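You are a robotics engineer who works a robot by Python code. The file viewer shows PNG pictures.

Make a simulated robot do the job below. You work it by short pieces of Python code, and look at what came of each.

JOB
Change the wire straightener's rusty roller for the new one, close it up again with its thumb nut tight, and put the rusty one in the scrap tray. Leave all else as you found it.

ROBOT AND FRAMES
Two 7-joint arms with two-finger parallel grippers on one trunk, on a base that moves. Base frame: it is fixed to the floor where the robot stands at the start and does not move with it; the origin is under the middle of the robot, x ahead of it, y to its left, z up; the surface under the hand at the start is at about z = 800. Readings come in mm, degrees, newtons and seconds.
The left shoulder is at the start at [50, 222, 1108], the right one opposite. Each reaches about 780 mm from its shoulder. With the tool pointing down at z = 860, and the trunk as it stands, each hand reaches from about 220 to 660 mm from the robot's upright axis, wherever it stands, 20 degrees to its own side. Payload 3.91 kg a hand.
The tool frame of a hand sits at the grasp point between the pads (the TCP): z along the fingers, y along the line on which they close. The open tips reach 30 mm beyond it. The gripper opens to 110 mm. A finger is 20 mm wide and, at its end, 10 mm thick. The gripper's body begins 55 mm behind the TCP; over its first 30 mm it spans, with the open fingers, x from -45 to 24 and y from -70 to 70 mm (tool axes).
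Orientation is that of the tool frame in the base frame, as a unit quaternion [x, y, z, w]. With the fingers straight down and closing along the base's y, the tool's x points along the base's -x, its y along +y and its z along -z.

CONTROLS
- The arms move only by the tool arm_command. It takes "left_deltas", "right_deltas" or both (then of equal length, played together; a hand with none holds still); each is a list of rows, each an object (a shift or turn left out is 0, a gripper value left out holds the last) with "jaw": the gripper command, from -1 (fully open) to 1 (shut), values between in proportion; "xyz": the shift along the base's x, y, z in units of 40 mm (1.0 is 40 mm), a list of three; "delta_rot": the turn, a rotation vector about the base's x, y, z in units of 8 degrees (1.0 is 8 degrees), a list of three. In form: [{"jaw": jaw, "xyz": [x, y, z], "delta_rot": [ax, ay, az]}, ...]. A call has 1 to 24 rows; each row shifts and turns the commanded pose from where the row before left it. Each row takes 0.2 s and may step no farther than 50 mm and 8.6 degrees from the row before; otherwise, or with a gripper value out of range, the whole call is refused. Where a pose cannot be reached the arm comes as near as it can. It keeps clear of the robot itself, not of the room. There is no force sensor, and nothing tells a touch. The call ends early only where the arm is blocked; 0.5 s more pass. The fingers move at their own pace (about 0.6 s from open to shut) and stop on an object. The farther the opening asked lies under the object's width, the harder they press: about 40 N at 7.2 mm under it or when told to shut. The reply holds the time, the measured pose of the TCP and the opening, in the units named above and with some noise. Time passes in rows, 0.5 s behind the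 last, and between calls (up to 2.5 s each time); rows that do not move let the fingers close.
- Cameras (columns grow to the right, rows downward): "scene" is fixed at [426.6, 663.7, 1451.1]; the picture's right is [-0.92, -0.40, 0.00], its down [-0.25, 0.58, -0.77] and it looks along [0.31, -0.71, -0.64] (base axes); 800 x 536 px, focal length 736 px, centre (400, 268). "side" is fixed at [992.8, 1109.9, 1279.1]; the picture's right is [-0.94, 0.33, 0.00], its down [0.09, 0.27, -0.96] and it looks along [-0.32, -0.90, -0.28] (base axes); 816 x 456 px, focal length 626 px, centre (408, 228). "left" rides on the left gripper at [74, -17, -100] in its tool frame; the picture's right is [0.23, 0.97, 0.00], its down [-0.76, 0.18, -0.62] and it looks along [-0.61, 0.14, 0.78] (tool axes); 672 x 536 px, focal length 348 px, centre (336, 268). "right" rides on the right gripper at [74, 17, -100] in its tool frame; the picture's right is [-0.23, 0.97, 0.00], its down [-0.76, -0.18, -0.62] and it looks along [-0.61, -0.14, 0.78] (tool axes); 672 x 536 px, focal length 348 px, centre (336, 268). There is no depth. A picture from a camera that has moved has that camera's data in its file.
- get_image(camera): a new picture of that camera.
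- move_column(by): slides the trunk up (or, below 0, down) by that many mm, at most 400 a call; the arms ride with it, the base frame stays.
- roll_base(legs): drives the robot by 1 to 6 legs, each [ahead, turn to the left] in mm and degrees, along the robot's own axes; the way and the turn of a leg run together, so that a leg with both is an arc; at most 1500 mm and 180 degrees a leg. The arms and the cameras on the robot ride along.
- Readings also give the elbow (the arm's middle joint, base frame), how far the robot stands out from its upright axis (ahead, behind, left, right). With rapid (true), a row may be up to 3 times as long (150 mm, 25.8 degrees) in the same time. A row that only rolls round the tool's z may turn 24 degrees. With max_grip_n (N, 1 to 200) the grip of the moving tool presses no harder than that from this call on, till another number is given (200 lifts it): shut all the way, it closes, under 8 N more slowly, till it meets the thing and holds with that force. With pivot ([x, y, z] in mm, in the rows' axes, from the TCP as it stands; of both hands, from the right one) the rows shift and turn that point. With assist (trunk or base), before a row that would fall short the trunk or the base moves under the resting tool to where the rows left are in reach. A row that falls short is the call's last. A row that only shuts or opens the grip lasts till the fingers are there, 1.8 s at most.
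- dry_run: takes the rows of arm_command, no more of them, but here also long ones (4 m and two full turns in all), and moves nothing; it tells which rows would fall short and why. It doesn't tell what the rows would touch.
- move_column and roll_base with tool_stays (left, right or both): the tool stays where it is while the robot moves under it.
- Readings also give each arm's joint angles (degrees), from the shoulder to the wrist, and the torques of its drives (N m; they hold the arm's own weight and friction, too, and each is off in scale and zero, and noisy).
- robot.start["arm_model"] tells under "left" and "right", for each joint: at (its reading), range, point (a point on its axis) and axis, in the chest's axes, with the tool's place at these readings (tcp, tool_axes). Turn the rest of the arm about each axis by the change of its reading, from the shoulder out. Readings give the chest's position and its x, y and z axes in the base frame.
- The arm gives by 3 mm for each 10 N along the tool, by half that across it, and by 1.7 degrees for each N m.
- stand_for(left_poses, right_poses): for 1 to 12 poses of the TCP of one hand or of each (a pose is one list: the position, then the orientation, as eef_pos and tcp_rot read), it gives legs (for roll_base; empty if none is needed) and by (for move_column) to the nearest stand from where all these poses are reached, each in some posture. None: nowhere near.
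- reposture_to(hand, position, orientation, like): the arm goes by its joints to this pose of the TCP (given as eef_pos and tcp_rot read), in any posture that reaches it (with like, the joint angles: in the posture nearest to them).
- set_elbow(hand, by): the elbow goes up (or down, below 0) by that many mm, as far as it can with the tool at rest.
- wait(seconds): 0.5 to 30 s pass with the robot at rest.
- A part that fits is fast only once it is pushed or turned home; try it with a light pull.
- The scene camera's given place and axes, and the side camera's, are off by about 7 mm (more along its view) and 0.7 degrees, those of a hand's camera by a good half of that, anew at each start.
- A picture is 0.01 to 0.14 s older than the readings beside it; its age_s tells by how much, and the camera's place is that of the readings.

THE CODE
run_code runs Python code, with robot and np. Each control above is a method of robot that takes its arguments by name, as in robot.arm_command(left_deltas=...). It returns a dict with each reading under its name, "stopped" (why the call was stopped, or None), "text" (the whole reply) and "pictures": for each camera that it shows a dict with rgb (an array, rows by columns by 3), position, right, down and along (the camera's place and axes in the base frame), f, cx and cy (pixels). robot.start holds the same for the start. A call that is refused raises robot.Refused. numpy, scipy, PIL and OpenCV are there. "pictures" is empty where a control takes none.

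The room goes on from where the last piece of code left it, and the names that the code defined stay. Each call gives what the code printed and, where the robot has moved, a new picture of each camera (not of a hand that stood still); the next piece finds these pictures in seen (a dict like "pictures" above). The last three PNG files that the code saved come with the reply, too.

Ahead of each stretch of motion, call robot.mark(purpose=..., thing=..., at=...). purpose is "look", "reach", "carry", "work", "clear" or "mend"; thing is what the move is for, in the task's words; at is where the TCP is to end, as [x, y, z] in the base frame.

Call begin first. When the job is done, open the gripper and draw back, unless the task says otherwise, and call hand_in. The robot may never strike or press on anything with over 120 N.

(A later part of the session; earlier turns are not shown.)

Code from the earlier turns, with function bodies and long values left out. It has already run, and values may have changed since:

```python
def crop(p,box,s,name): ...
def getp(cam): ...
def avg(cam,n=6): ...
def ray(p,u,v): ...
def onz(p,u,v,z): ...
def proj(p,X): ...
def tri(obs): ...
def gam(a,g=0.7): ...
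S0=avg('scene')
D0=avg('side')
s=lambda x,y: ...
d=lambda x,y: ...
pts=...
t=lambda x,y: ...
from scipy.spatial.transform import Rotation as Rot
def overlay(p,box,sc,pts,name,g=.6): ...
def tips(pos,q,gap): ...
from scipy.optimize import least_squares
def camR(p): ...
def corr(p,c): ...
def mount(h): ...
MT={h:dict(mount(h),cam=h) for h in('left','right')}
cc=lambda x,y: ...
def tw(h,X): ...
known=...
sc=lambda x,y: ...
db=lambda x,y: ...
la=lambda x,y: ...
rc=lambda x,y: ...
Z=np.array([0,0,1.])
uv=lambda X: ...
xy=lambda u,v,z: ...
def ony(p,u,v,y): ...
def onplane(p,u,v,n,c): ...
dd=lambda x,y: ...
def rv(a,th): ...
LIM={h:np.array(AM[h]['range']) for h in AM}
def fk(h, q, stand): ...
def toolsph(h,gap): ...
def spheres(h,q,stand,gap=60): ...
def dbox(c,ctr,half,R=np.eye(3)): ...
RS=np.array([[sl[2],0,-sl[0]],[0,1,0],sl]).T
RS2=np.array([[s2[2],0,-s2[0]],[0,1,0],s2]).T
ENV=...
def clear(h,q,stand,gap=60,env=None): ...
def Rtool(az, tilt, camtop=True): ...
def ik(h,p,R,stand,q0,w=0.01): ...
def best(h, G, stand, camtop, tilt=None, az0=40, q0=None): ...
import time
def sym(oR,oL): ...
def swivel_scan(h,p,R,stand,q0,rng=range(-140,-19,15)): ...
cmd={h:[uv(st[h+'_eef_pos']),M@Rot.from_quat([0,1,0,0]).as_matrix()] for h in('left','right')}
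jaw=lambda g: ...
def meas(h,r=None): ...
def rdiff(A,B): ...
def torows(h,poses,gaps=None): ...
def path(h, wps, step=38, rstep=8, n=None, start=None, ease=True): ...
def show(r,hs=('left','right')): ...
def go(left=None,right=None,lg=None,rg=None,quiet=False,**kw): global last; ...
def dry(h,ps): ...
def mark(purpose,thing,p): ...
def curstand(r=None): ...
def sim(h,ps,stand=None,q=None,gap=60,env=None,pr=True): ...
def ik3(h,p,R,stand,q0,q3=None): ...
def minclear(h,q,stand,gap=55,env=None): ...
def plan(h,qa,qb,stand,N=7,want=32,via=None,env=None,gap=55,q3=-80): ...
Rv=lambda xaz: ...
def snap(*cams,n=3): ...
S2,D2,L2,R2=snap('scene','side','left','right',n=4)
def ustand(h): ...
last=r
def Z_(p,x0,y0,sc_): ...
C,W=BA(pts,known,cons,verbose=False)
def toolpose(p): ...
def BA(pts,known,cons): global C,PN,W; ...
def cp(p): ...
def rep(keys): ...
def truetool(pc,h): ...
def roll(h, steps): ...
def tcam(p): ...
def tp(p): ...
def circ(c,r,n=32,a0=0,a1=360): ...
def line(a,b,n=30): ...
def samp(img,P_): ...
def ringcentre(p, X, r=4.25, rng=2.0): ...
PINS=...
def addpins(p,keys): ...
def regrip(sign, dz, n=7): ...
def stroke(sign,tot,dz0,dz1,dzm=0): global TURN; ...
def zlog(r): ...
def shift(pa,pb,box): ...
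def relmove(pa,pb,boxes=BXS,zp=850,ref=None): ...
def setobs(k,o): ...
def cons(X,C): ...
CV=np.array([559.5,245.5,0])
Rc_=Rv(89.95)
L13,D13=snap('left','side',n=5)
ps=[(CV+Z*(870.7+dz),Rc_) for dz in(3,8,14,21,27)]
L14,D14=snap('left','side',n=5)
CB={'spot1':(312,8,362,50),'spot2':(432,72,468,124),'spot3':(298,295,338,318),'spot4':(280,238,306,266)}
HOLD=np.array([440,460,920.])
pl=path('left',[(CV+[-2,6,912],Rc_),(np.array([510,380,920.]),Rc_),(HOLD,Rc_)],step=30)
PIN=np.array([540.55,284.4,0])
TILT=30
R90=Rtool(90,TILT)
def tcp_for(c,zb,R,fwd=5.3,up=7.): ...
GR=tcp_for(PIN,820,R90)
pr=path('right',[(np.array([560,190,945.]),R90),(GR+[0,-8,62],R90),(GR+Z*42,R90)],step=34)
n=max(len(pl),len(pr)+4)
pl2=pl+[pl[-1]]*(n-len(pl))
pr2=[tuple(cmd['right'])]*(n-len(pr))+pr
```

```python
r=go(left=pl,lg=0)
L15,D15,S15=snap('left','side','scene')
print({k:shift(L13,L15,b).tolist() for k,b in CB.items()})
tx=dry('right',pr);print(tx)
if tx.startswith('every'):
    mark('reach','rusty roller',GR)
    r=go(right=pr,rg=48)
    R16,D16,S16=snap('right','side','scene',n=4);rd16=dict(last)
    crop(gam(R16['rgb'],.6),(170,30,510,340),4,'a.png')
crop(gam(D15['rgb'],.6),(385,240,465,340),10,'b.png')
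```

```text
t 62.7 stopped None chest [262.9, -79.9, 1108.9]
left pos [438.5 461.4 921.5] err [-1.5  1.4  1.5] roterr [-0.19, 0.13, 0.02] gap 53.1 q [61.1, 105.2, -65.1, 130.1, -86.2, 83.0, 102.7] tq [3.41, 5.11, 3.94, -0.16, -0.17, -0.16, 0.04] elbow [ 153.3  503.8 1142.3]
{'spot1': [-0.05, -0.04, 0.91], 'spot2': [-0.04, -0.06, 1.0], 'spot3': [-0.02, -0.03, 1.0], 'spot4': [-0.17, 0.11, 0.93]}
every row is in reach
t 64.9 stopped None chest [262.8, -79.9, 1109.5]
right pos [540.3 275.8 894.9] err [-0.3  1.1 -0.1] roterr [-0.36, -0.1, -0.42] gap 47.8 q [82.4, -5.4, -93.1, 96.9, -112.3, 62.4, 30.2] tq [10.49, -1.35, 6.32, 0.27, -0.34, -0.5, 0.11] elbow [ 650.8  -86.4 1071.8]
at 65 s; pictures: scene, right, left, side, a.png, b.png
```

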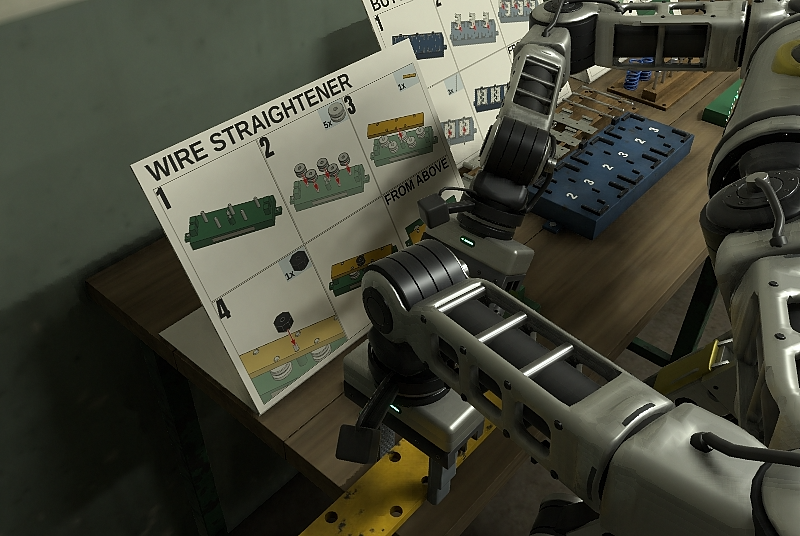

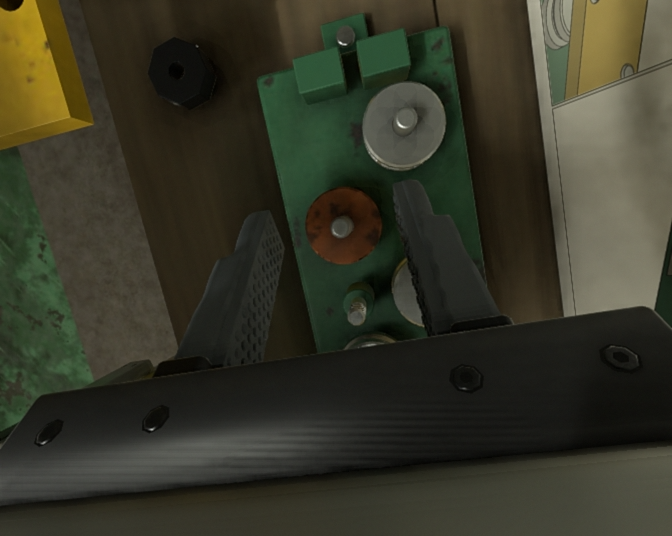

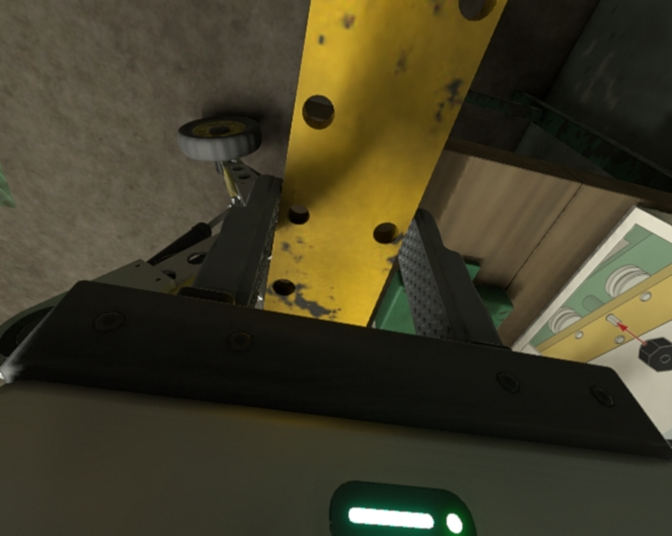

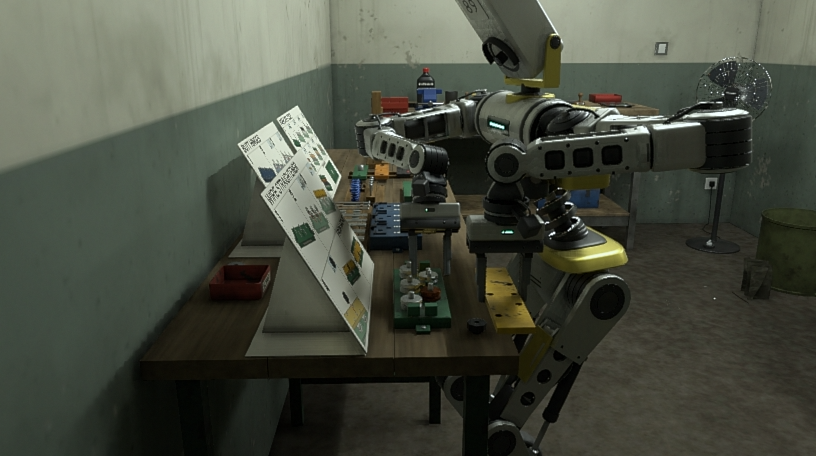

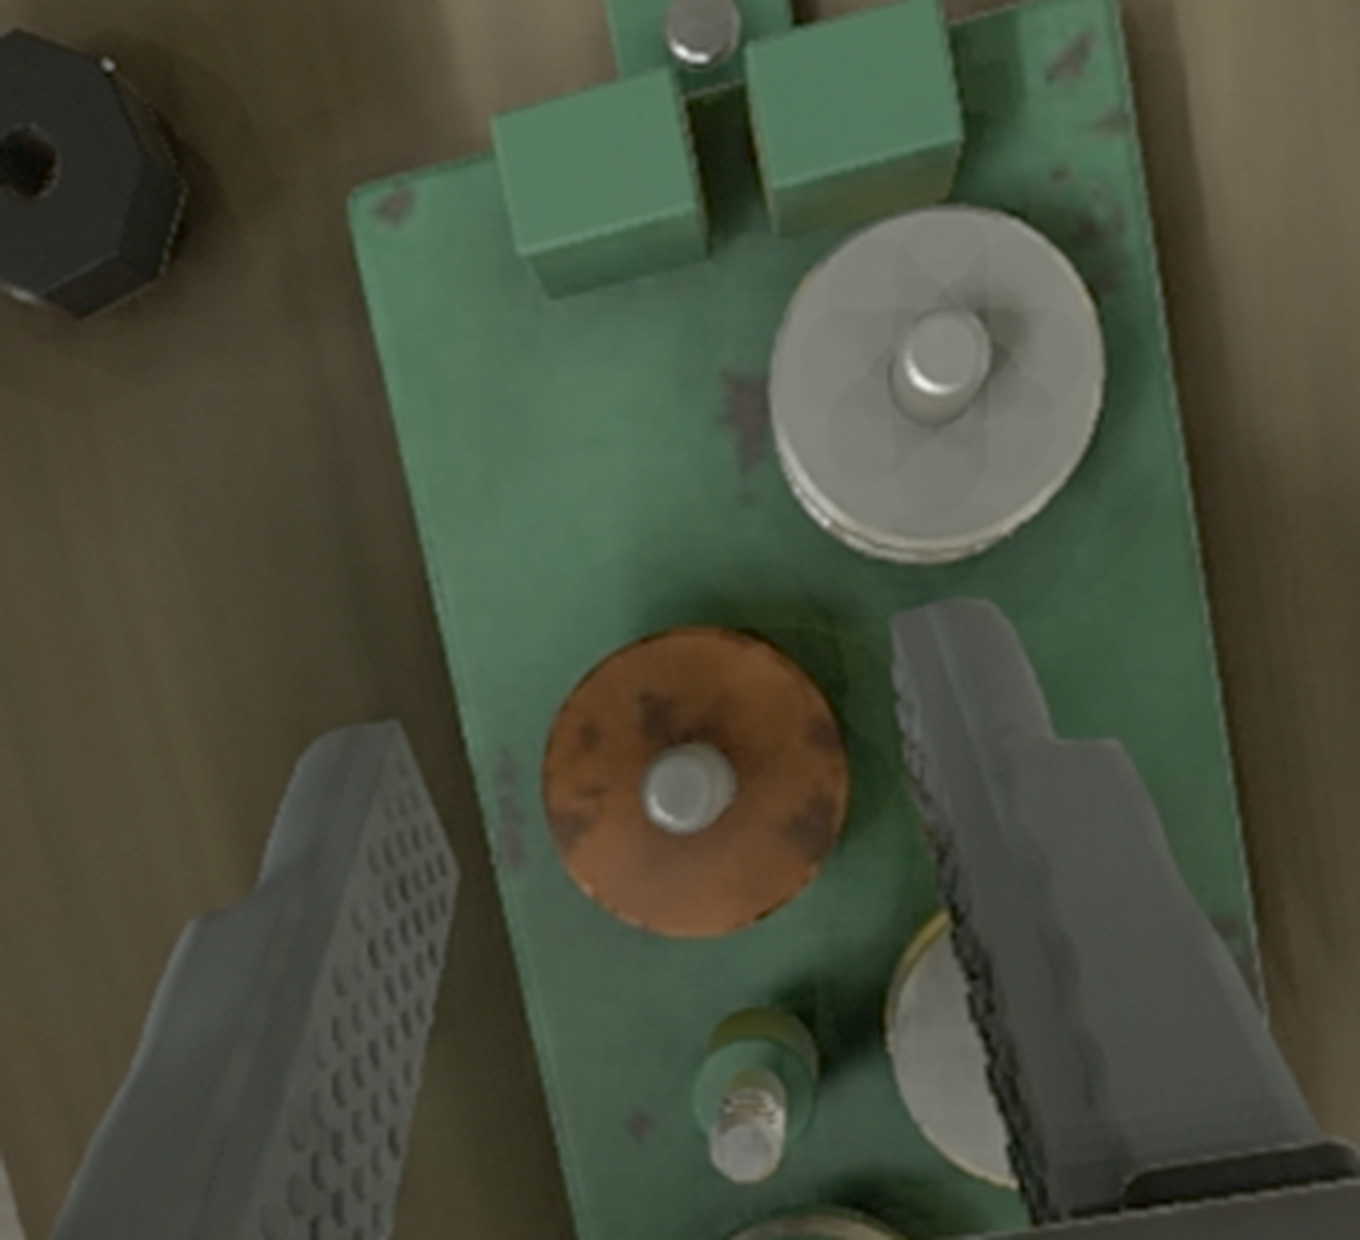

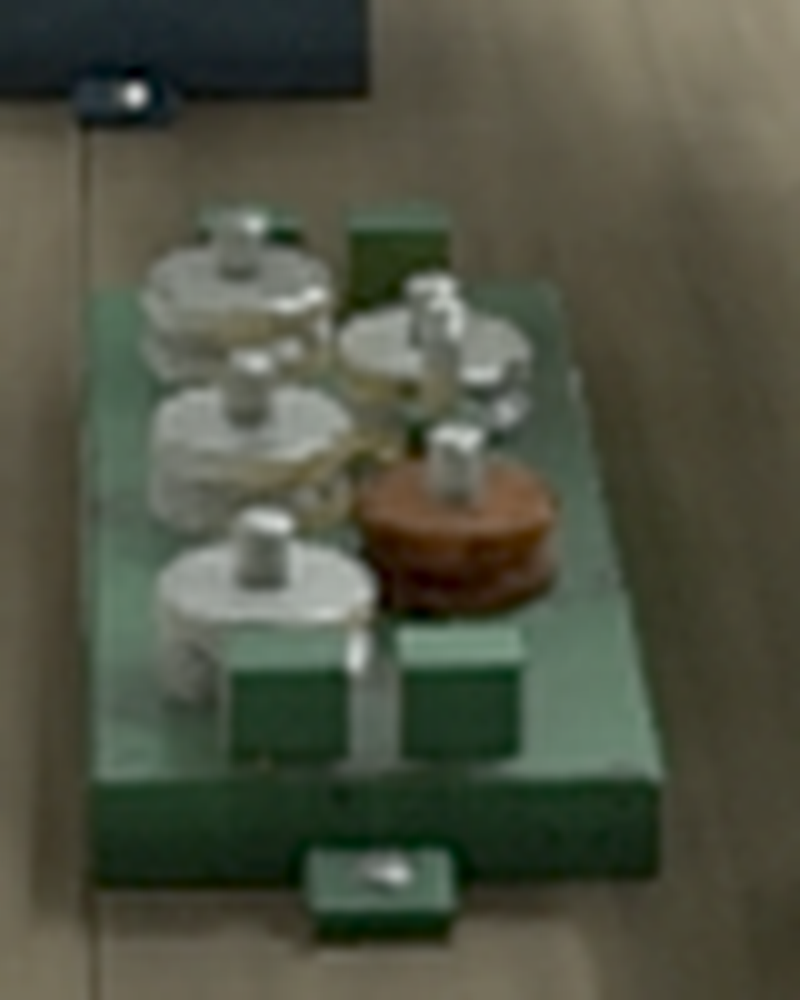

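```python
a_=Z_(R16,170,30,4)
setobs('pinFL',a_(681,793,.4));setobs('pinBL',a_(948,350,.4));setobs('studtop',a_(745,1151,.4));setobs('boltL',a_(702,30,.6));setobs('baseFLtop',a_(348,195,1));setobs('baseBLtop',(R16,447.5,26.5,1.5))
for (x,y),X in zip([(399,719),(460,875),(891,617)],[(10,-23.9,30),(-10,-23.9,30),(10,23.9,30)]): known.append((MT['right'],*a_(x,y)[1:3],np.array(X,float),.8))
# the pad's edge lies about 0.7 mm outside the gap that is read
known=[(p,u,v,(X+[0,.7*np.sign(X[1]),0] if (p is MT['left'] or p is MT['right']) else X),sg) for p,u,v,X,sg in known]
BA(pts,known,cons);rep(list(PINS)+['studtop','tFL','baseFLbot','baseFLtop'])
p,R=truetool(cp(R16),'right');print('true',p,'cmd',cmd['right'][0],rdiff(R,cmd['right'][1]).round(2).tolist())
q=tp(R16)
def fitcirc(q,obs,z):
    X=np.array([onz(q,*o[1:3],z) for o in obs]);o=least_squares(lambda c:np.linalg.norm(X[:,:2]-c[:2],axis=1)-c[2],[*X[:,:2].mean(0),18]);return o.x.round(2).tolist(),round(float(np.abs(o.fun).max()),2)
print(fitcirc(q,[a_(*e) for e in[(543,783),(697,627),(850,783),(697,938),(588,674),(806,892),(806,673),(588,892)]],837))
dz=Z_(D15,385,240,10);qd=tp(D0)
for n,(x,y) in {'pin top':(458,434),'roller top c':(457,500),'top front':(457,541),'bottom front':(457,614)}.items():
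    print(n,onplane(qd,*dz(x,y)[1:3],np.array([0,1.,0]),284.4+(18 if 'front' in n else 0)))
```

```text
scene [7.49, -2.8, -0.85, -0.4, 0.38, -0.38]
side [-3.78, 2.38, -1.2, 0.06, -0.16, 0.16]
left [-3.56, 2.06, -1.02, -0.03, 0.29, -0.31]
right [0.64, -1.7, 7.43, -0.09, 0.05, -0.1]
pinBL [577.42, 324.86, 851.16] [[0.0, 0.1], [-0.3, 0.1], [-0.1, 0.3], [0.1, 0.2], [-0.1, 0.1], [-0.0, -0.2], [0.1, 0.1], [-0.4, 0.3]]
pinBM [577.41, 244.92, 851.11] [[0.5, 0.1], [0.0, 0.3], [-0.2, -0.0], [0.0, -0.1], [-0.2, -0.1], [0.1, -0.6], [0.0, 0.4], [0.1, -0.2]]
pinBR [577.28, 165.01, 851.02] [[0.2, 0.2], [-0.5, -0.0], [-0.4, -0.0], [-0.2, 0.3], [-0.2, 0.1], [0.1, 0.4], [0.1, 0.1], [0.2, 0.1]]
pinFL [540.35, 284.89, 851.14] [[-0.0, 0.0], [-0.3, 0.1], [0.0, 0.1], [0.0, -0.3], [0.1, 0.1], [0.1, 0.2], [0.0, 0.1], [0.2, -0.5]]
pinFR [540.38, 204.96, 851.11] [[0.1, 0.2], [-0.4, 0.5], [-0.1, -0.4], [0.2, -0.2], [-0.1, 0.1], [-0.0, -0.2], [-0.2, -0.3], [0.2, 0.1]]
studtop [540.47, 244.97, 862.42] [[-0.4, -0.1], [0.4, 1.5], [0.1, 0.4]]
tFL [410.71, 468.91, 799.75] [[0.3, -0.4], [-0.0, 0.3]]
baseFLbot [509.63, 367.96, 801.62] [[-0.1, 0.4], [0.2, -0.3], [-0.2, 0.0]]
baseFLtop [509.82, 368.03, 820.35] [[0.0, 0.2], [-0.1, 0.1], [0.2, 0.1], [0.3, 0.3]]
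[[-0.1, -1.0], [1.1, 1.1], [0.5, -0.7], [-0.6, 0.4], [-0.0, -0.2], [-0.4, 0.6], [0.6, -0.6], [0.1, 0.4], [0.2, -0.6], [0.2, -3.0], [0.1, 0.2], [0.3, 0.0], [-0.2, 0.3], [0.7, 0.3], [-0.7, -0.1], [-0.2, -0.3], [0.4, 0.6], [-0.5, -0.8], [0.9, -0.5], [-0.7, -1.1], [-0.6, 0.9], [-0.2, -0.3], [0.3, 0.5], [-0.3, -0.6]]
true [540.6 274.6 894.4] cmd [540.5 274.7 895. ] [-0.4, -0.16, -0.39]
([540.58, 284.76, 19.14], 0.09)
pin top [540.1 284.4 851.5]
roller top c [540.2 284.4 838.4]
top front [541.2 302.4 837.7]
bottom front [541.1 302.4 823.3]
at 65 s; pictures: none, as the robot has not moved
```

```python
GR=np.array([540.3,275.3,854.6]);R90c=rv(np.array([.4,.16,.39])/np.linalg.norm([.4,.16,.39]),np.radians(.58))@R90
ps=[(GR+Z*dz,R90c) for dz in(26,10,2,0,0)]
r=go(right=ps,rg=[47,47,47,47,0],max_grip_n=40)
R17,D17=snap('right','side',n=4);rd17=dict(last)
crop(gam(R17['rgb'],.6),(170,30,510,340),4,'a.png')
crop(gam(D17['rgb'],.6),(385,240,465,340),10,'b.png')
```

```text
t 66.4 stopped None chest [262.8, -79.9, 1109.5]
right pos [539.2 275.3 854.9] err [-1.1 -0.   0.3] roterr [-0.25, 0.18, 0.04] gap 37.2 q [78.0, -4.8, -96.9, 95.4, -116.4, 58.2, 29.1] tq [11.3, -2.36, 6.33, 0.56, -0.33, -0.51, 0.09] elbow [ 645.   -87.8 1047.8]
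at 66 s; pictures: scene, right, side, a.png, b.png
```

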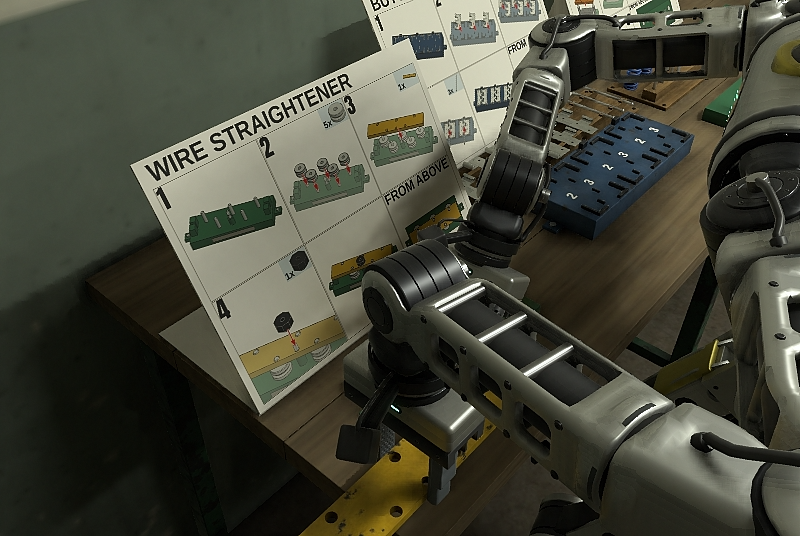

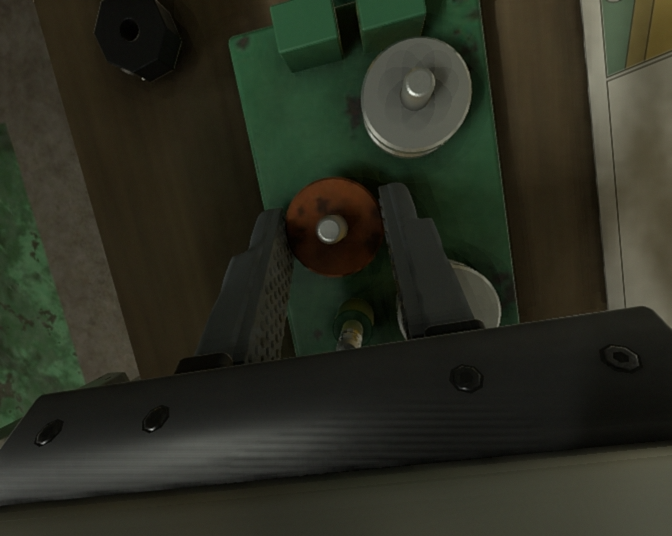

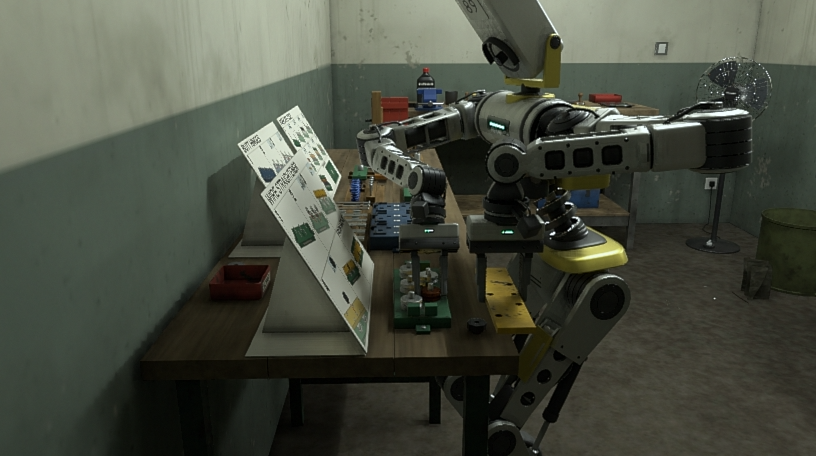

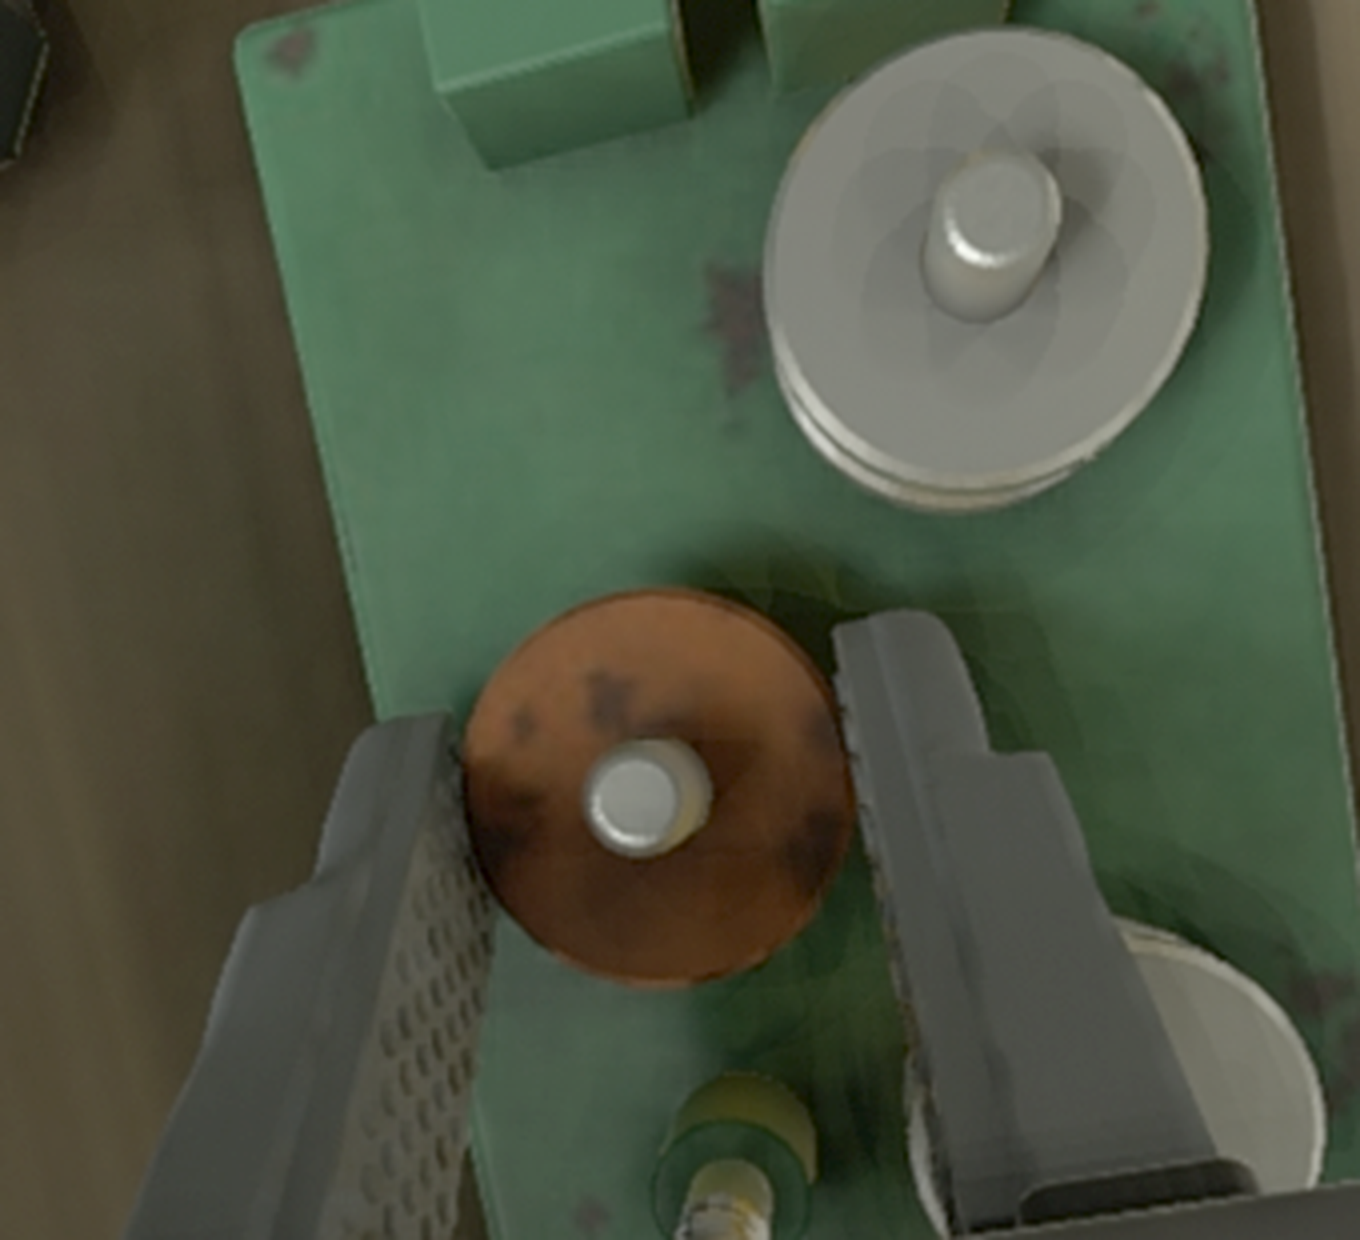

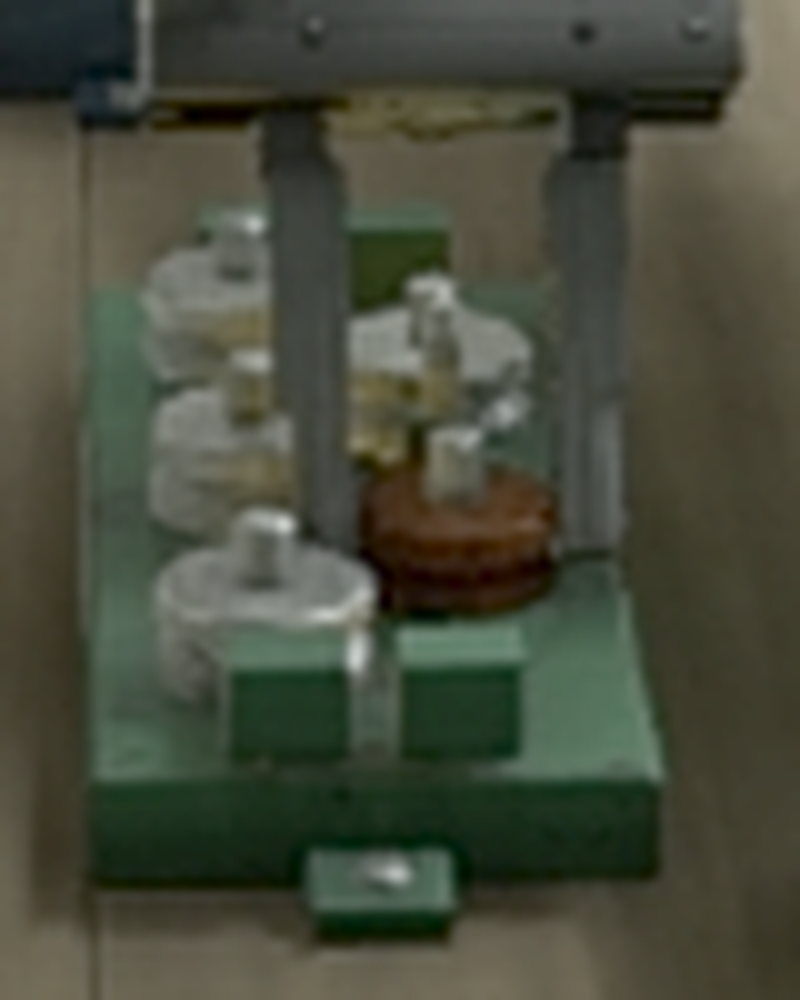

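```python
mark('carry','rusty roller',[903,140,838])
ps=[(GR+Z*dz,R90c) for dz in(4,13,25,33)]
r=go(right=ps,rg=0)
R18,D18=snap('right','side',n=4);rd18=dict(last)
crop(gam(R18['rgb'],.6),(170,30,510,340),4,'a.png')
for k in('sTL','sTR','sBL','sBR','sfoot','tBL'): print(k,uv(W[k]))
qd=tp(D0);qs=tp(S0);qr=tp(R2)
for n,(x,y),z in [('tray bot L',(160,648),800),('tray bot R',(665,640),800),('tt NL',(143,488),828),('tt NR',(668,482),828),('tt FL',(287,308),828),('tt FR',(748,302),828),('roller',(412,297),816),('rollerL',(328,297),816),('rollerR',(500,297),816),('foot2',(333,220),802)]:
    print(n,onz(qd,*t(x,y),z))
print('s2 BL from right cam',onz(qr,616,226,802),'s2 BR',onz(qs,*sc(1086,180)[1:],802.5))
print('wall',onz(qs,*sc(566,899)[1:],0),onz(qs,*sc(440,1010)[1:],0))
```

```text
t 67.5 stopped None chest [262.8, -79.8, 1109.5]
right pos [540.6 274.2 886.6] err [ 0.3 -1.1 -1. ] roterr [-0.25, 0.18, 0.04] gap 37.2 q [81.1, -4.6, -93.6, 97.0, -112.9, 61.1, 28.9] tq [11.52, -1.83, 7.08, 0.03, -0.24, -0.54, 0.03] elbow [ 650.3  -88.1 1061. ]
sTL [ 801.8  464.2 1064.6]
sTR [ 800.1   45.8 1064.3]
sBL [653.7 463.4 802.6]
sBR [653.1  45.1 804.4]
sfoot [843.8 464.  803.2]
tBL [1004.5  471.   800.8]
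tray bot L [964.  226.3 800. ]
tray bot R [866.5 225.5 800. ]
tt NL [968.5 212.7 828. ]
tt NR [866.5 212.9 828. ]
tt FL [967.  109.7 828. ]
tt FR [870.3 109.2 828. ]
roller [951.2  70.  816. ]
rollerL [969.5  69.4 816. ]
rollerR [932.   70.7 816. ]
foot2 [992.7 -23.1 802. ]
s2 BL from right cam [800.5 -18.3 802. ] s2 BR [ 802.3 -442.1  802.5]
wall [1021.6  154.5    0. ] [1019.5  349.     0. ]
at 68 s; pictures: scene, right, side, a.png
```

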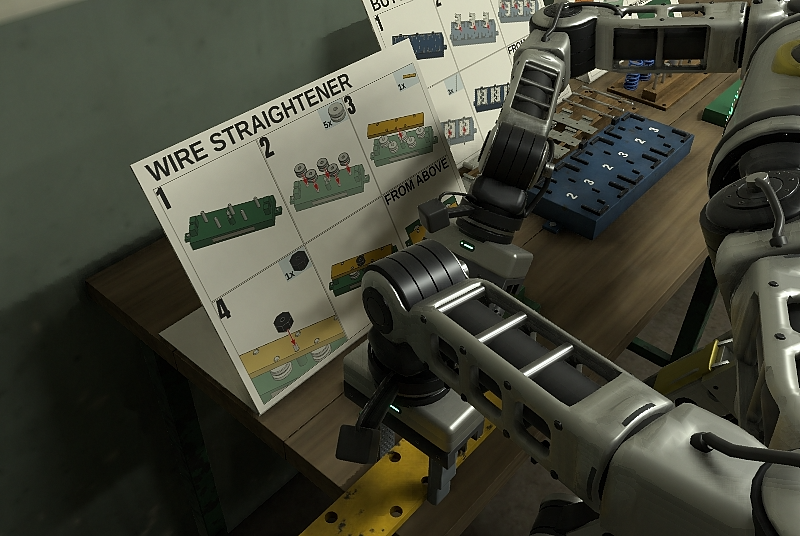

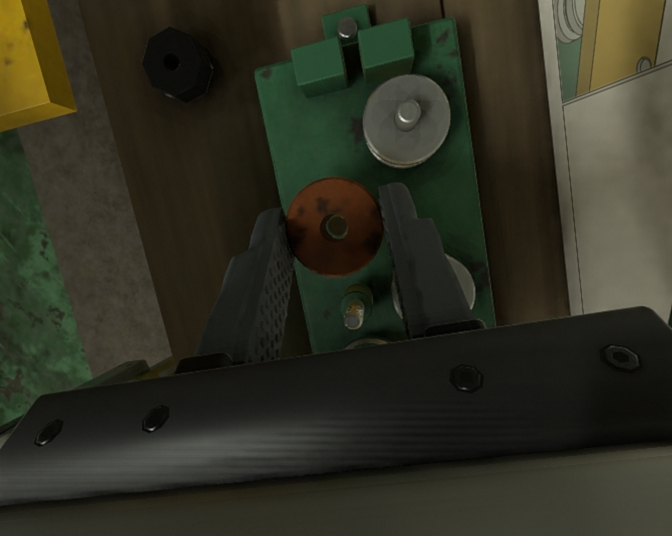

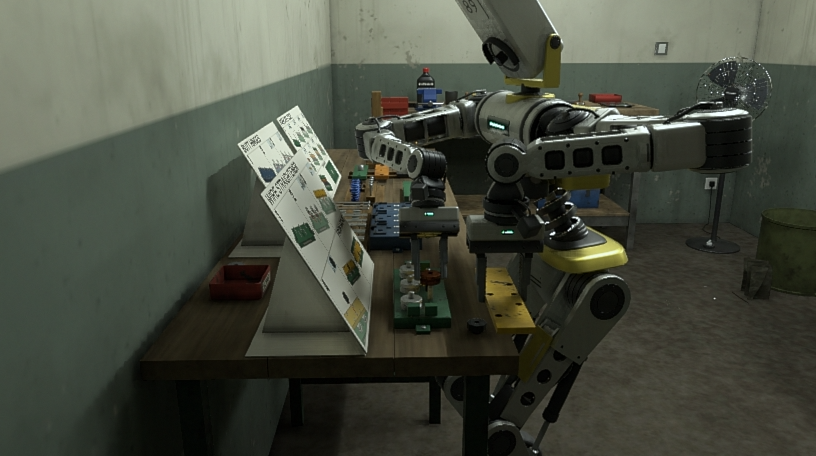

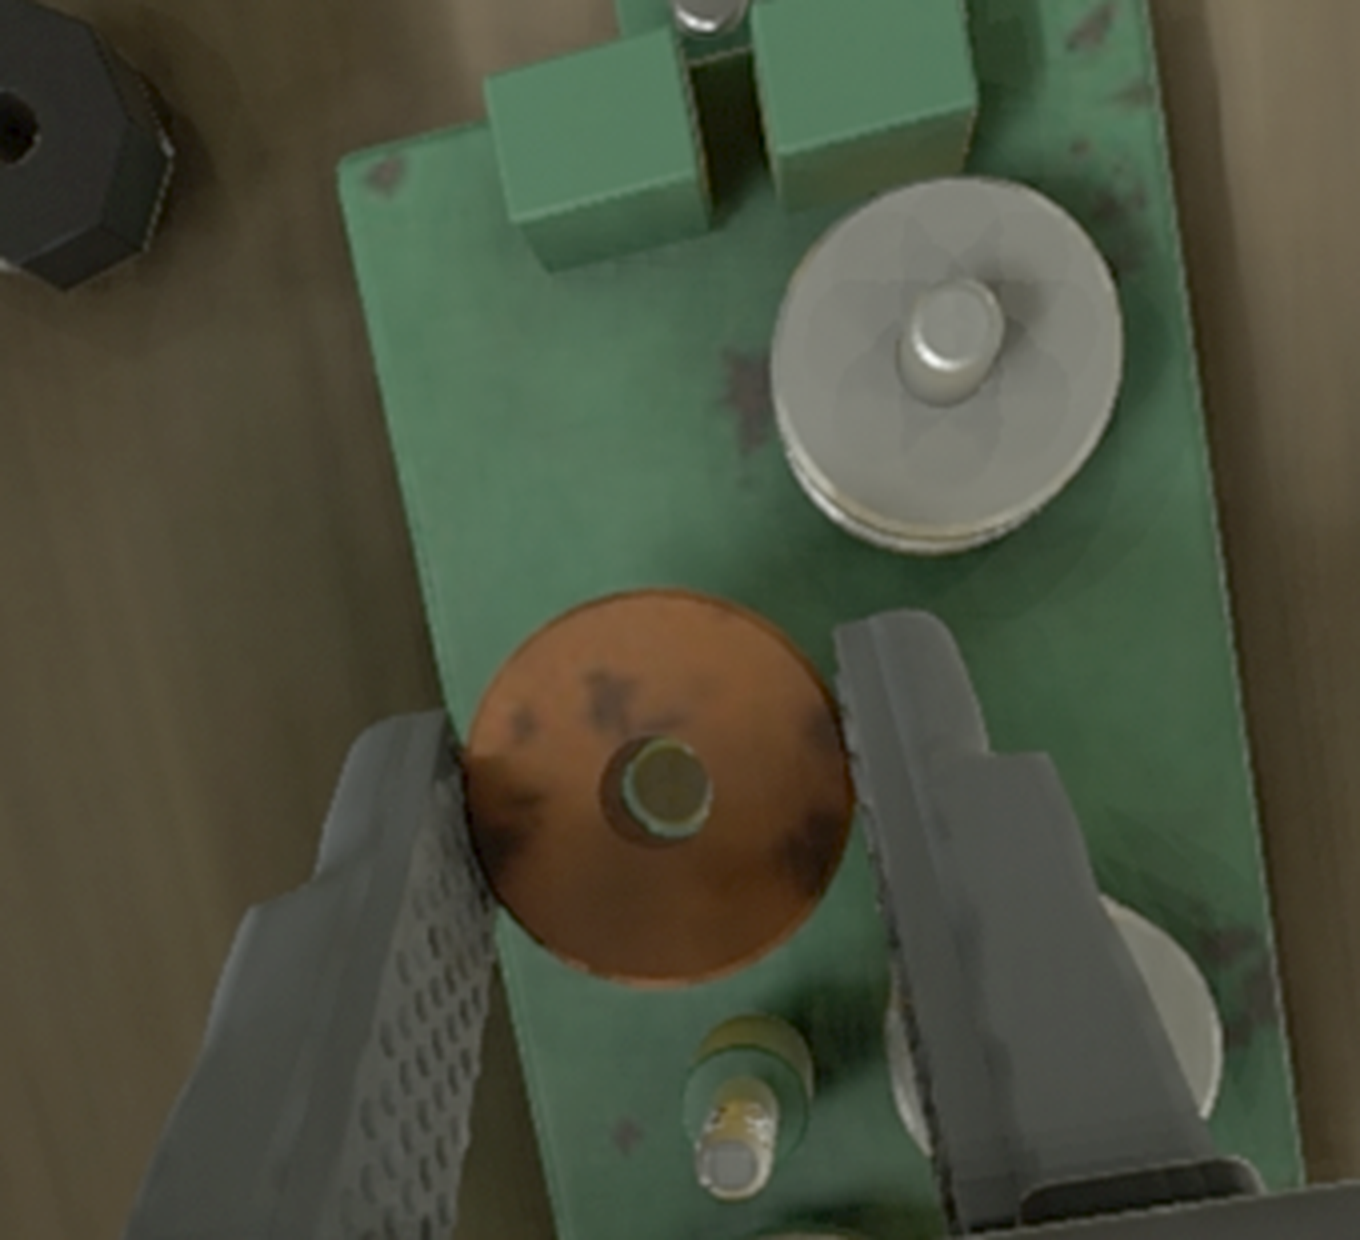

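```python
ENV['sign1']=(np.array([728.5,254.5,933]),np.array([2.5,209.5,151]),RS)
ENV['sign2']=(np.array([876.5,-230,933]),np.array([2.5,210,151]),RS)
ENV['sup1']=(np.array([804,254,906.5])-RS2[:,0]*10,np.array([10,128,107]),RS2)
ENV['wall']=(np.array([1118,0,1000]),np.array([100,2000,1000]),np.eye(3))
ENV['str']=(np.array([559,245,825]),np.array([49,124,27]),np.eye(3))
_ts=toolsph
def toolsph(h,gap):
    return np.vstack([_ts(h,gap),[(0,s_*(gap/2+5),z,9) for s_ in(-1,1) for z in(12,24)],[(-3,0,25,19)]])
def dik(h,q,p,R,stand,it=4):
    for _ in range(it):
        pp,RR,J,A=fk(h,q,stand);e=np.r_[p-pp,200*Rot.from_matrix(R@RR.T).as_rotvec()]
        if np.abs(e).max()<.05: break
        Jm=np.vstack([np.cross(A,pp-J).T,200*A.T]);dq=Jm.T@np.linalg.solve(Jm@Jm.T+9*np.eye(6),e)
        q=np.clip(q+np.degrees(dq),LIM[h][:,0],LIM[h][:,1])
    return q,np.abs(e).max()
def Rt3(az,tilt,tw=0): return Rtool(az,tilt)@rv([0,0,1],np.radians(tw))
def run(h,ps,q,stand,gap=40,skip=('table',)):
    out=[]
    for p,R in ps:
        q,e=dik(h,q,p,R,stand,6);dct,_,_,J=clear(h,q,stand,gap);out.append((q,e,{k:v for k,v in dct.items() if k not in skip},J))
    return out
def prun(ps,out):
    for (p,R),(q,e,dct,J) in zip(ps,out): print(p,q.round(),round(e,1),{k:round(v.min()) for k,v in dct.items() if v.min()<45},'elb',J[3].round())
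STD=curstand();STD=[275.6,4.3,13.5,STD[3]];q18=np.array(last['right_joint angles'])
print(STD,fk('right',q18,STD)[0],cmd['right'][0])
def endscan(G,azs,tilts=(30,),q0=None,stand=None,gap=40):
    for tl in tilts:
      for az in azs:
        R=Rtool(az,tl);p=tcp_for(G,G[2],R);print('tilt',tl,'az',az,swivel_scan('right',p,R,stand or STD,q0 if q0 is not None else np.array([77,0,-85,30,-77,63,-57.]),range(-130,-59,20)))
endscan([903,152,803],range(65,106,10))
endscan([912,152,803],range(65,106,10))
endscan([903,152,803],range(65,106,10),stand=STD[:3]+[1050])
```

```text
[275.6, 4.3, 13.5, np.float64(1109.5)] [541.2 274.2 886.4] [540.3 275.3 887.6]
tilt 30 az 65 [(-130, 1110, -1), (-110, 1081, 4), (-90, 1049, 4), (-70, 1018, 4)]
tilt 30 az 75 [(-130, 1097, 10), (-110, 1075, 12), (-90, 1051, 12), (-70, 1027, 12)]
tilt 30 az 85 [(-130, 1072, 11), (-110, 1063, 15), (-90, 1053, 17), (-70, 1043, 18)]
tilt 30 az 95 []
tilt 30 az 105 []
tilt 30 az 65 [(-130, 1102, 3), (-110, 1078, 8), (-90, 1050, 12), (-70, 1023, 13)]
tilt 30 az 75 [(-130, 1086, 10), (-110, 1070, 15), (-90, 1052, 18), (-70, 1034, 18)]
tilt 30 az 85 []
tilt 30 az 95 []
tilt 30 az 105 []
tilt 30 az 65 [(-130, 1091, 2), (-110, 1059, 4), (-90, 1022, 4), (-70, 986, 4)]
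tilt 30 az 75 [(-130, 1080, 12), (-110, 1053, 12), (-90, 1023, 12), (-70, 993, 12)]
tilt 30 az 85 [(-130, 1061, 18), (-110, 1043, 19), (-90, 1024, 17), (-70, 1004, 16)]
tilt 30 az 95 []
tilt 30 az 105 []
at 68 s; pictures: none, as the robot has not moved
```

```python
def interp(wps,n=4):
    from scipy.interpolate import PchipInterpolator
    A=np.array(wps,float);s_=np.r_[0,np.cumsum(np.linalg.norm(np.diff(A*[1,1,1,3,3,3],axis=0),axis=1))];f=PchipInterpolator(s_,A)
    ss=np.concatenate([np.linspace(s_[i],s_[i+1],n,endpoint=False) for i in range(len(A)-1)]+[[s_[-1]]])[1:]
    return [(a[:3],Rt3(*a[3:])) for a in f(ss)]
def optpath(w0,mid,wend,q,want=30,gap=40,nfev=25):
    mid=np.array(mid,float)
    def f(x):
        wps=[*w0,*x.reshape(mid.shape),*wend];ps=interp(wps,3);out=run('right',ps,q,STD,gap);res=[]
        for qq,e,dct,J in out:
            m=np.concatenate([v+(15 if k=='str' else 0) for k,v in dct.items()]);res+=[np.linalg.norm(np.maximum(want-m,0)**2)/25,e,max(0,qq[3]-136),max(0,25-qq[3])*.3]
        A=np.array(wps)*[1,1,1,3,3,3];res+=list(np.diff(A,axis=0).ravel()*.025)+list(np.array(wps)[:,5]*.1)
        return np.array(res)
    o=least_squares(f,mid.ravel(),diff_step=None,x_scale=np.tile([10,10,10,3,3,3],len(mid)),max_nfev=nfev)
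    return [list(a) for a in [*w0,*o.x.reshape(mid.shape),*wend]]
w0=[[540.3,275.3,887.6,90,30,0],[543,268,908,90,30,0]]
wend=[[*(tcp_for([903,150],803,Rtool(76,30))+[0,0,38]),76,30,0]]
mid=[[610,130,950,78,28,0],[710,-15,985,55,26,0],[815,-20,1000,45,28,0],[880,50,965,55,30,0],[895,105,915,68,30,0]]
t0=time.time();WP=optpath(w0,mid,wend,q18);print(time.time()-t0);print(np.array(WP))
ps=interp(WP,3);prun(ps,run('right',ps,q18,STD))
```

```text
25.6396803855896
[[ 540.3  275.3  887.6   90.    30.     0. ]
 [ 543.   268.   908.    90.    30.     0. ]
 [ 610.   130.   949.8   78.    28.     0. ]
 [ 710.1  -14.7  984.8   55.1   25.9    0.1]
 [ 805.1  -38.3 1018.1   46.9   28.9   -0.3]
 [ 907.6   74.7  976.3   56.5   26.2   -4.5]
 [ 908.6  109.9  915.8   70.6   30.    -0.9]
 [ 900.7  140.6  874.    76.    30.     0. ]]
[541.  273.2 895.4] [  82.   -5.  -93.   98. -112.   62.   30.] 0.0 {'str': 1} elb [ 650.  -89. 1068.]
[541.9 270.8 902.8] [  83.   -4.  -92.   98. -112.   63.   30.] 0.0 {'str': 9} elb [ 651.  -91. 1072.]
[543. 268. 908.] [  83.   -4.  -92.   99. -111.   63.   30.] 0.0 {'str': 14} elb [ 653.  -94. 1075.]
[558.9 231.4 927.6] [  86.    4.  -89.  106. -109.   66.   31.] 0.0 {'str': 33} elb [ 665. -130. 1087.]
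[583.6 179.8 939.5] [  87.   14.  -88.  115. -108.   68.   34.] 0.0 {} elb [ 673. -182. 1095.]
[610.  130.  949.8] [  88.   24.  -87.  121. -106.   70.   35.] 0.0 {} elb [ 672. -234. 1102.]
[639.4  74.4 961.6] [  90.   35.  -85.  125. -103.   71.   35.] 0.0 {} elb [ 660. -291. 1110.]
[671.5  20.7 972.1] [  91.   46.  -84.  127. -100.   73.   35.] 0.0 {'sign1': 33} elb [ 639. -341. 1115.]
[710.1 -14.7 984.8] [ 92.  51. -83. 123. -97.  75.  32.] 0.0 {'sign1': 39} elb [ 623. -367. 1119.]
[739.4 -26.  997.2] [ 93.  52. -82. 119. -96.  75.  30.] 0.0 {'sign1': 42} elb [ 621. -371. 1123.]
[ 774.   -34.8 1011.3] [ 94.  52. -81. 112. -96.  75.  27.] 0.0 {} elb [ 621. -370. 1126.]
[ 805.1  -38.3 1018.1] [ 94.  50. -81. 106. -95.  74.  23.] 0.0 {} elb [ 625. -363. 1127.]
[ 849.4  -15.2 1012. ] [ 93.  42. -82.  92. -95.  73.  14.] 0.0 {'sign1': 27, 'sign2': 17} elb [ 646. -327. 1126.]
[889.5  33.1 996.7] [ 92.  30. -83.  74. -93.  72.   3.] 0.0 {'sign1': 9, 'sign2': 7} elb [ 667. -264. 1122.]
[907.6  74.7 976.3] [ 90.  20. -83.  60. -92.  70.  -8.] 0.0 {'sign1': 11, 'sign2': 12} elb [ 674. -213. 1114.]
[908.2  87.2 960.2] [ 88.  18. -82.  57. -91.  68. -13.] 0.0 {'sign1': 20, 'sign2': 20} elb [ 674. -203. 1104.]
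[908.5  98.  938.2] [ 85.  17. -81.  54. -90.  66. -19.] 0.0 {'sign1': 33, 'sign2': 31} elb [ 674. -196. 1090.]
[908.6 109.9 915.8] [ 83.  14. -81.  50. -88.  64. -26.] 0.0 {'sign1': 30, 'sign2': 30} elb [ 672. -183. 1077.]
[907.4 119.3 902.1] [ 82.  12. -80.  46. -88.  63. -29.] 0.0 {'sign1': 23, 'sign2': 27, 'sup1': 44} elb [ 670. -171. 1070.]
[904.4 129.6 888.1] [ 80.   9. -80.  43. -87.  62. -32.] 0.0 {'sign1': 17, 'sign2': 28, 'sup1': 34} elb [ 668. -159. 1064.]
[900.7 140.6 874. ] [ 79.   7. -80.  40. -87.  62. -34.] 0.0 {'sign1': 12, 'sign2': 33, 'sup1': 24} elb [ 665. -146. 1057.]
at 68 s; pictures: none, as the robot has not moved
```

```python
wend=[[*(tcp_for([908,150],803,Rtool(76,30))+[0,0,38]),76,30,0]]
mid=[[615,135,965,80,29,0],[715,10,1030,65,28,0],[815,5,1065,60,28,0],[898,85,1045,66,28,0],[908,118,950,73,29,0]]
ps=interp(w0+mid+wend,3);prun(ps,run('right',ps,q18,STD))
```

```text
[541.  273.2 895.2] [  82.   -5.  -93.   98. -112.   62.   30.] 0.0 {'str': 1} elb [ 650.  -89. 1068.]
[541.9 270.8 902.5] [  83.   -4.  -92.   98. -112.   63.   30.] 0.0 {'str': 8} elb [ 651.  -91. 1072.]
[543. 268. 908.] [  83.   -4.  -92.   99. -111.   63.   30.] 0.0 {'str': 14} elb [ 653.  -94. 1075.]
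[559.8 232.2 932.4] [  86.    4.  -89.  106. -108.   66.   31.] 0.0 {'str': 38} elb [ 665. -130. 1089.]
[586.4 182.6 948.6] [  88.   14.  -87.  114. -106.   68.   32.] 0.0 {} elb [ 674. -182. 1098.]
[615. 135. 965.] [  89.   24.  -85.  119. -103.   69.   31.] 0.0 {} elb [ 672. -234. 1107.]
[644.4  83.8 986.7] [ 91.  34. -82. 123. -98.  71.  28.] 0.0 {} elb [ 661. -288. 1117.]
[ 676.7   34.6 1008.8] [ 93.  44. -79. 123. -93.  74.  25.] 0.0 {'sign1': 37} elb [ 642. -334. 1125.]
[ 715.   10. 1030.] [ 95.  47. -78. 117. -89.  76.  20.] 0.0 {'sign1': 31} elb [ 634. -349. 1132.]
[ 745.9    7.4 1044.5] [ 96.  46. -77. 110. -88.  78.  17.] 0.0 {'sign1': 18} elb [ 637. -342. 1138.]
[ 782.     5.6 1058.6] [ 97.  43. -77. 101. -87.  79.  13.] 0.0 {'sign1': 12} elb [ 642. -331. 1143.]
[ 815.    5. 1065.] [ 98.  41. -77.  93. -87.  79.   7.] 0.0 {'sign1': 9} elb [ 648. -319. 1145.]
[ 849.1   22.  1062.4] [ 97.  35. -78.  82. -87.  79.   1.] 0.0 {'sign1': 14} elb [ 658. -289. 1145.]
[ 880.6   56.7 1055.3] [ 97.  25. -78.  67. -87.  78.  -7.] 0.0 {'sign1': 30, 'sign2': 43} elb [ 669. -242. 1145.]
[ 898.   85. 1045.] [ 96.  18. -78.  56. -86.  77. -14.] 0.0 {'sign1': 28, 'sign2': 42} elb [ 672. -203. 1143.]
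[ 903.2   97.9 1023.1] [ 94.  15. -79.  52. -86.  75. -19.] 0.0 {'sign1': 18} elb [ 673. -189. 1132.]
[906.7 108.2 986.7] [ 90.  13. -79.  49. -86.  72. -23.] 0.0 {'sign1': 15, 'sign2': 42} elb [ 674. -179. 1114.]
[908. 118. 950.] [ 87.  11. -79.  46. -87.  69. -27.] 0.0 {'sign1': 30} elb [ 672. -169. 1095.]
[907.9 125.8 924.9] [ 84.   9. -79.  43. -87.  67. -30.] 0.0 {'sign1': 24, 'sign2': 39} elb [ 670. -159. 1083.]
[907.3 133.3 899.6] [ 82.   7. -80.  40. -87.  64. -33.] 0.0 {'sign1': 15, 'sign2': 33, 'sup1': 38} elb [ 667. -149. 1070.]
[905.7 140.6 874. ] [ 79.   5. -80.  37. -87.  62. -36.] 0.0 {'sign1': 13, 'sign2': 31, 'sup1': 28} elb [ 663. -139. 1058.]
at 68 s; pictures: none, as the robot has not moved
```

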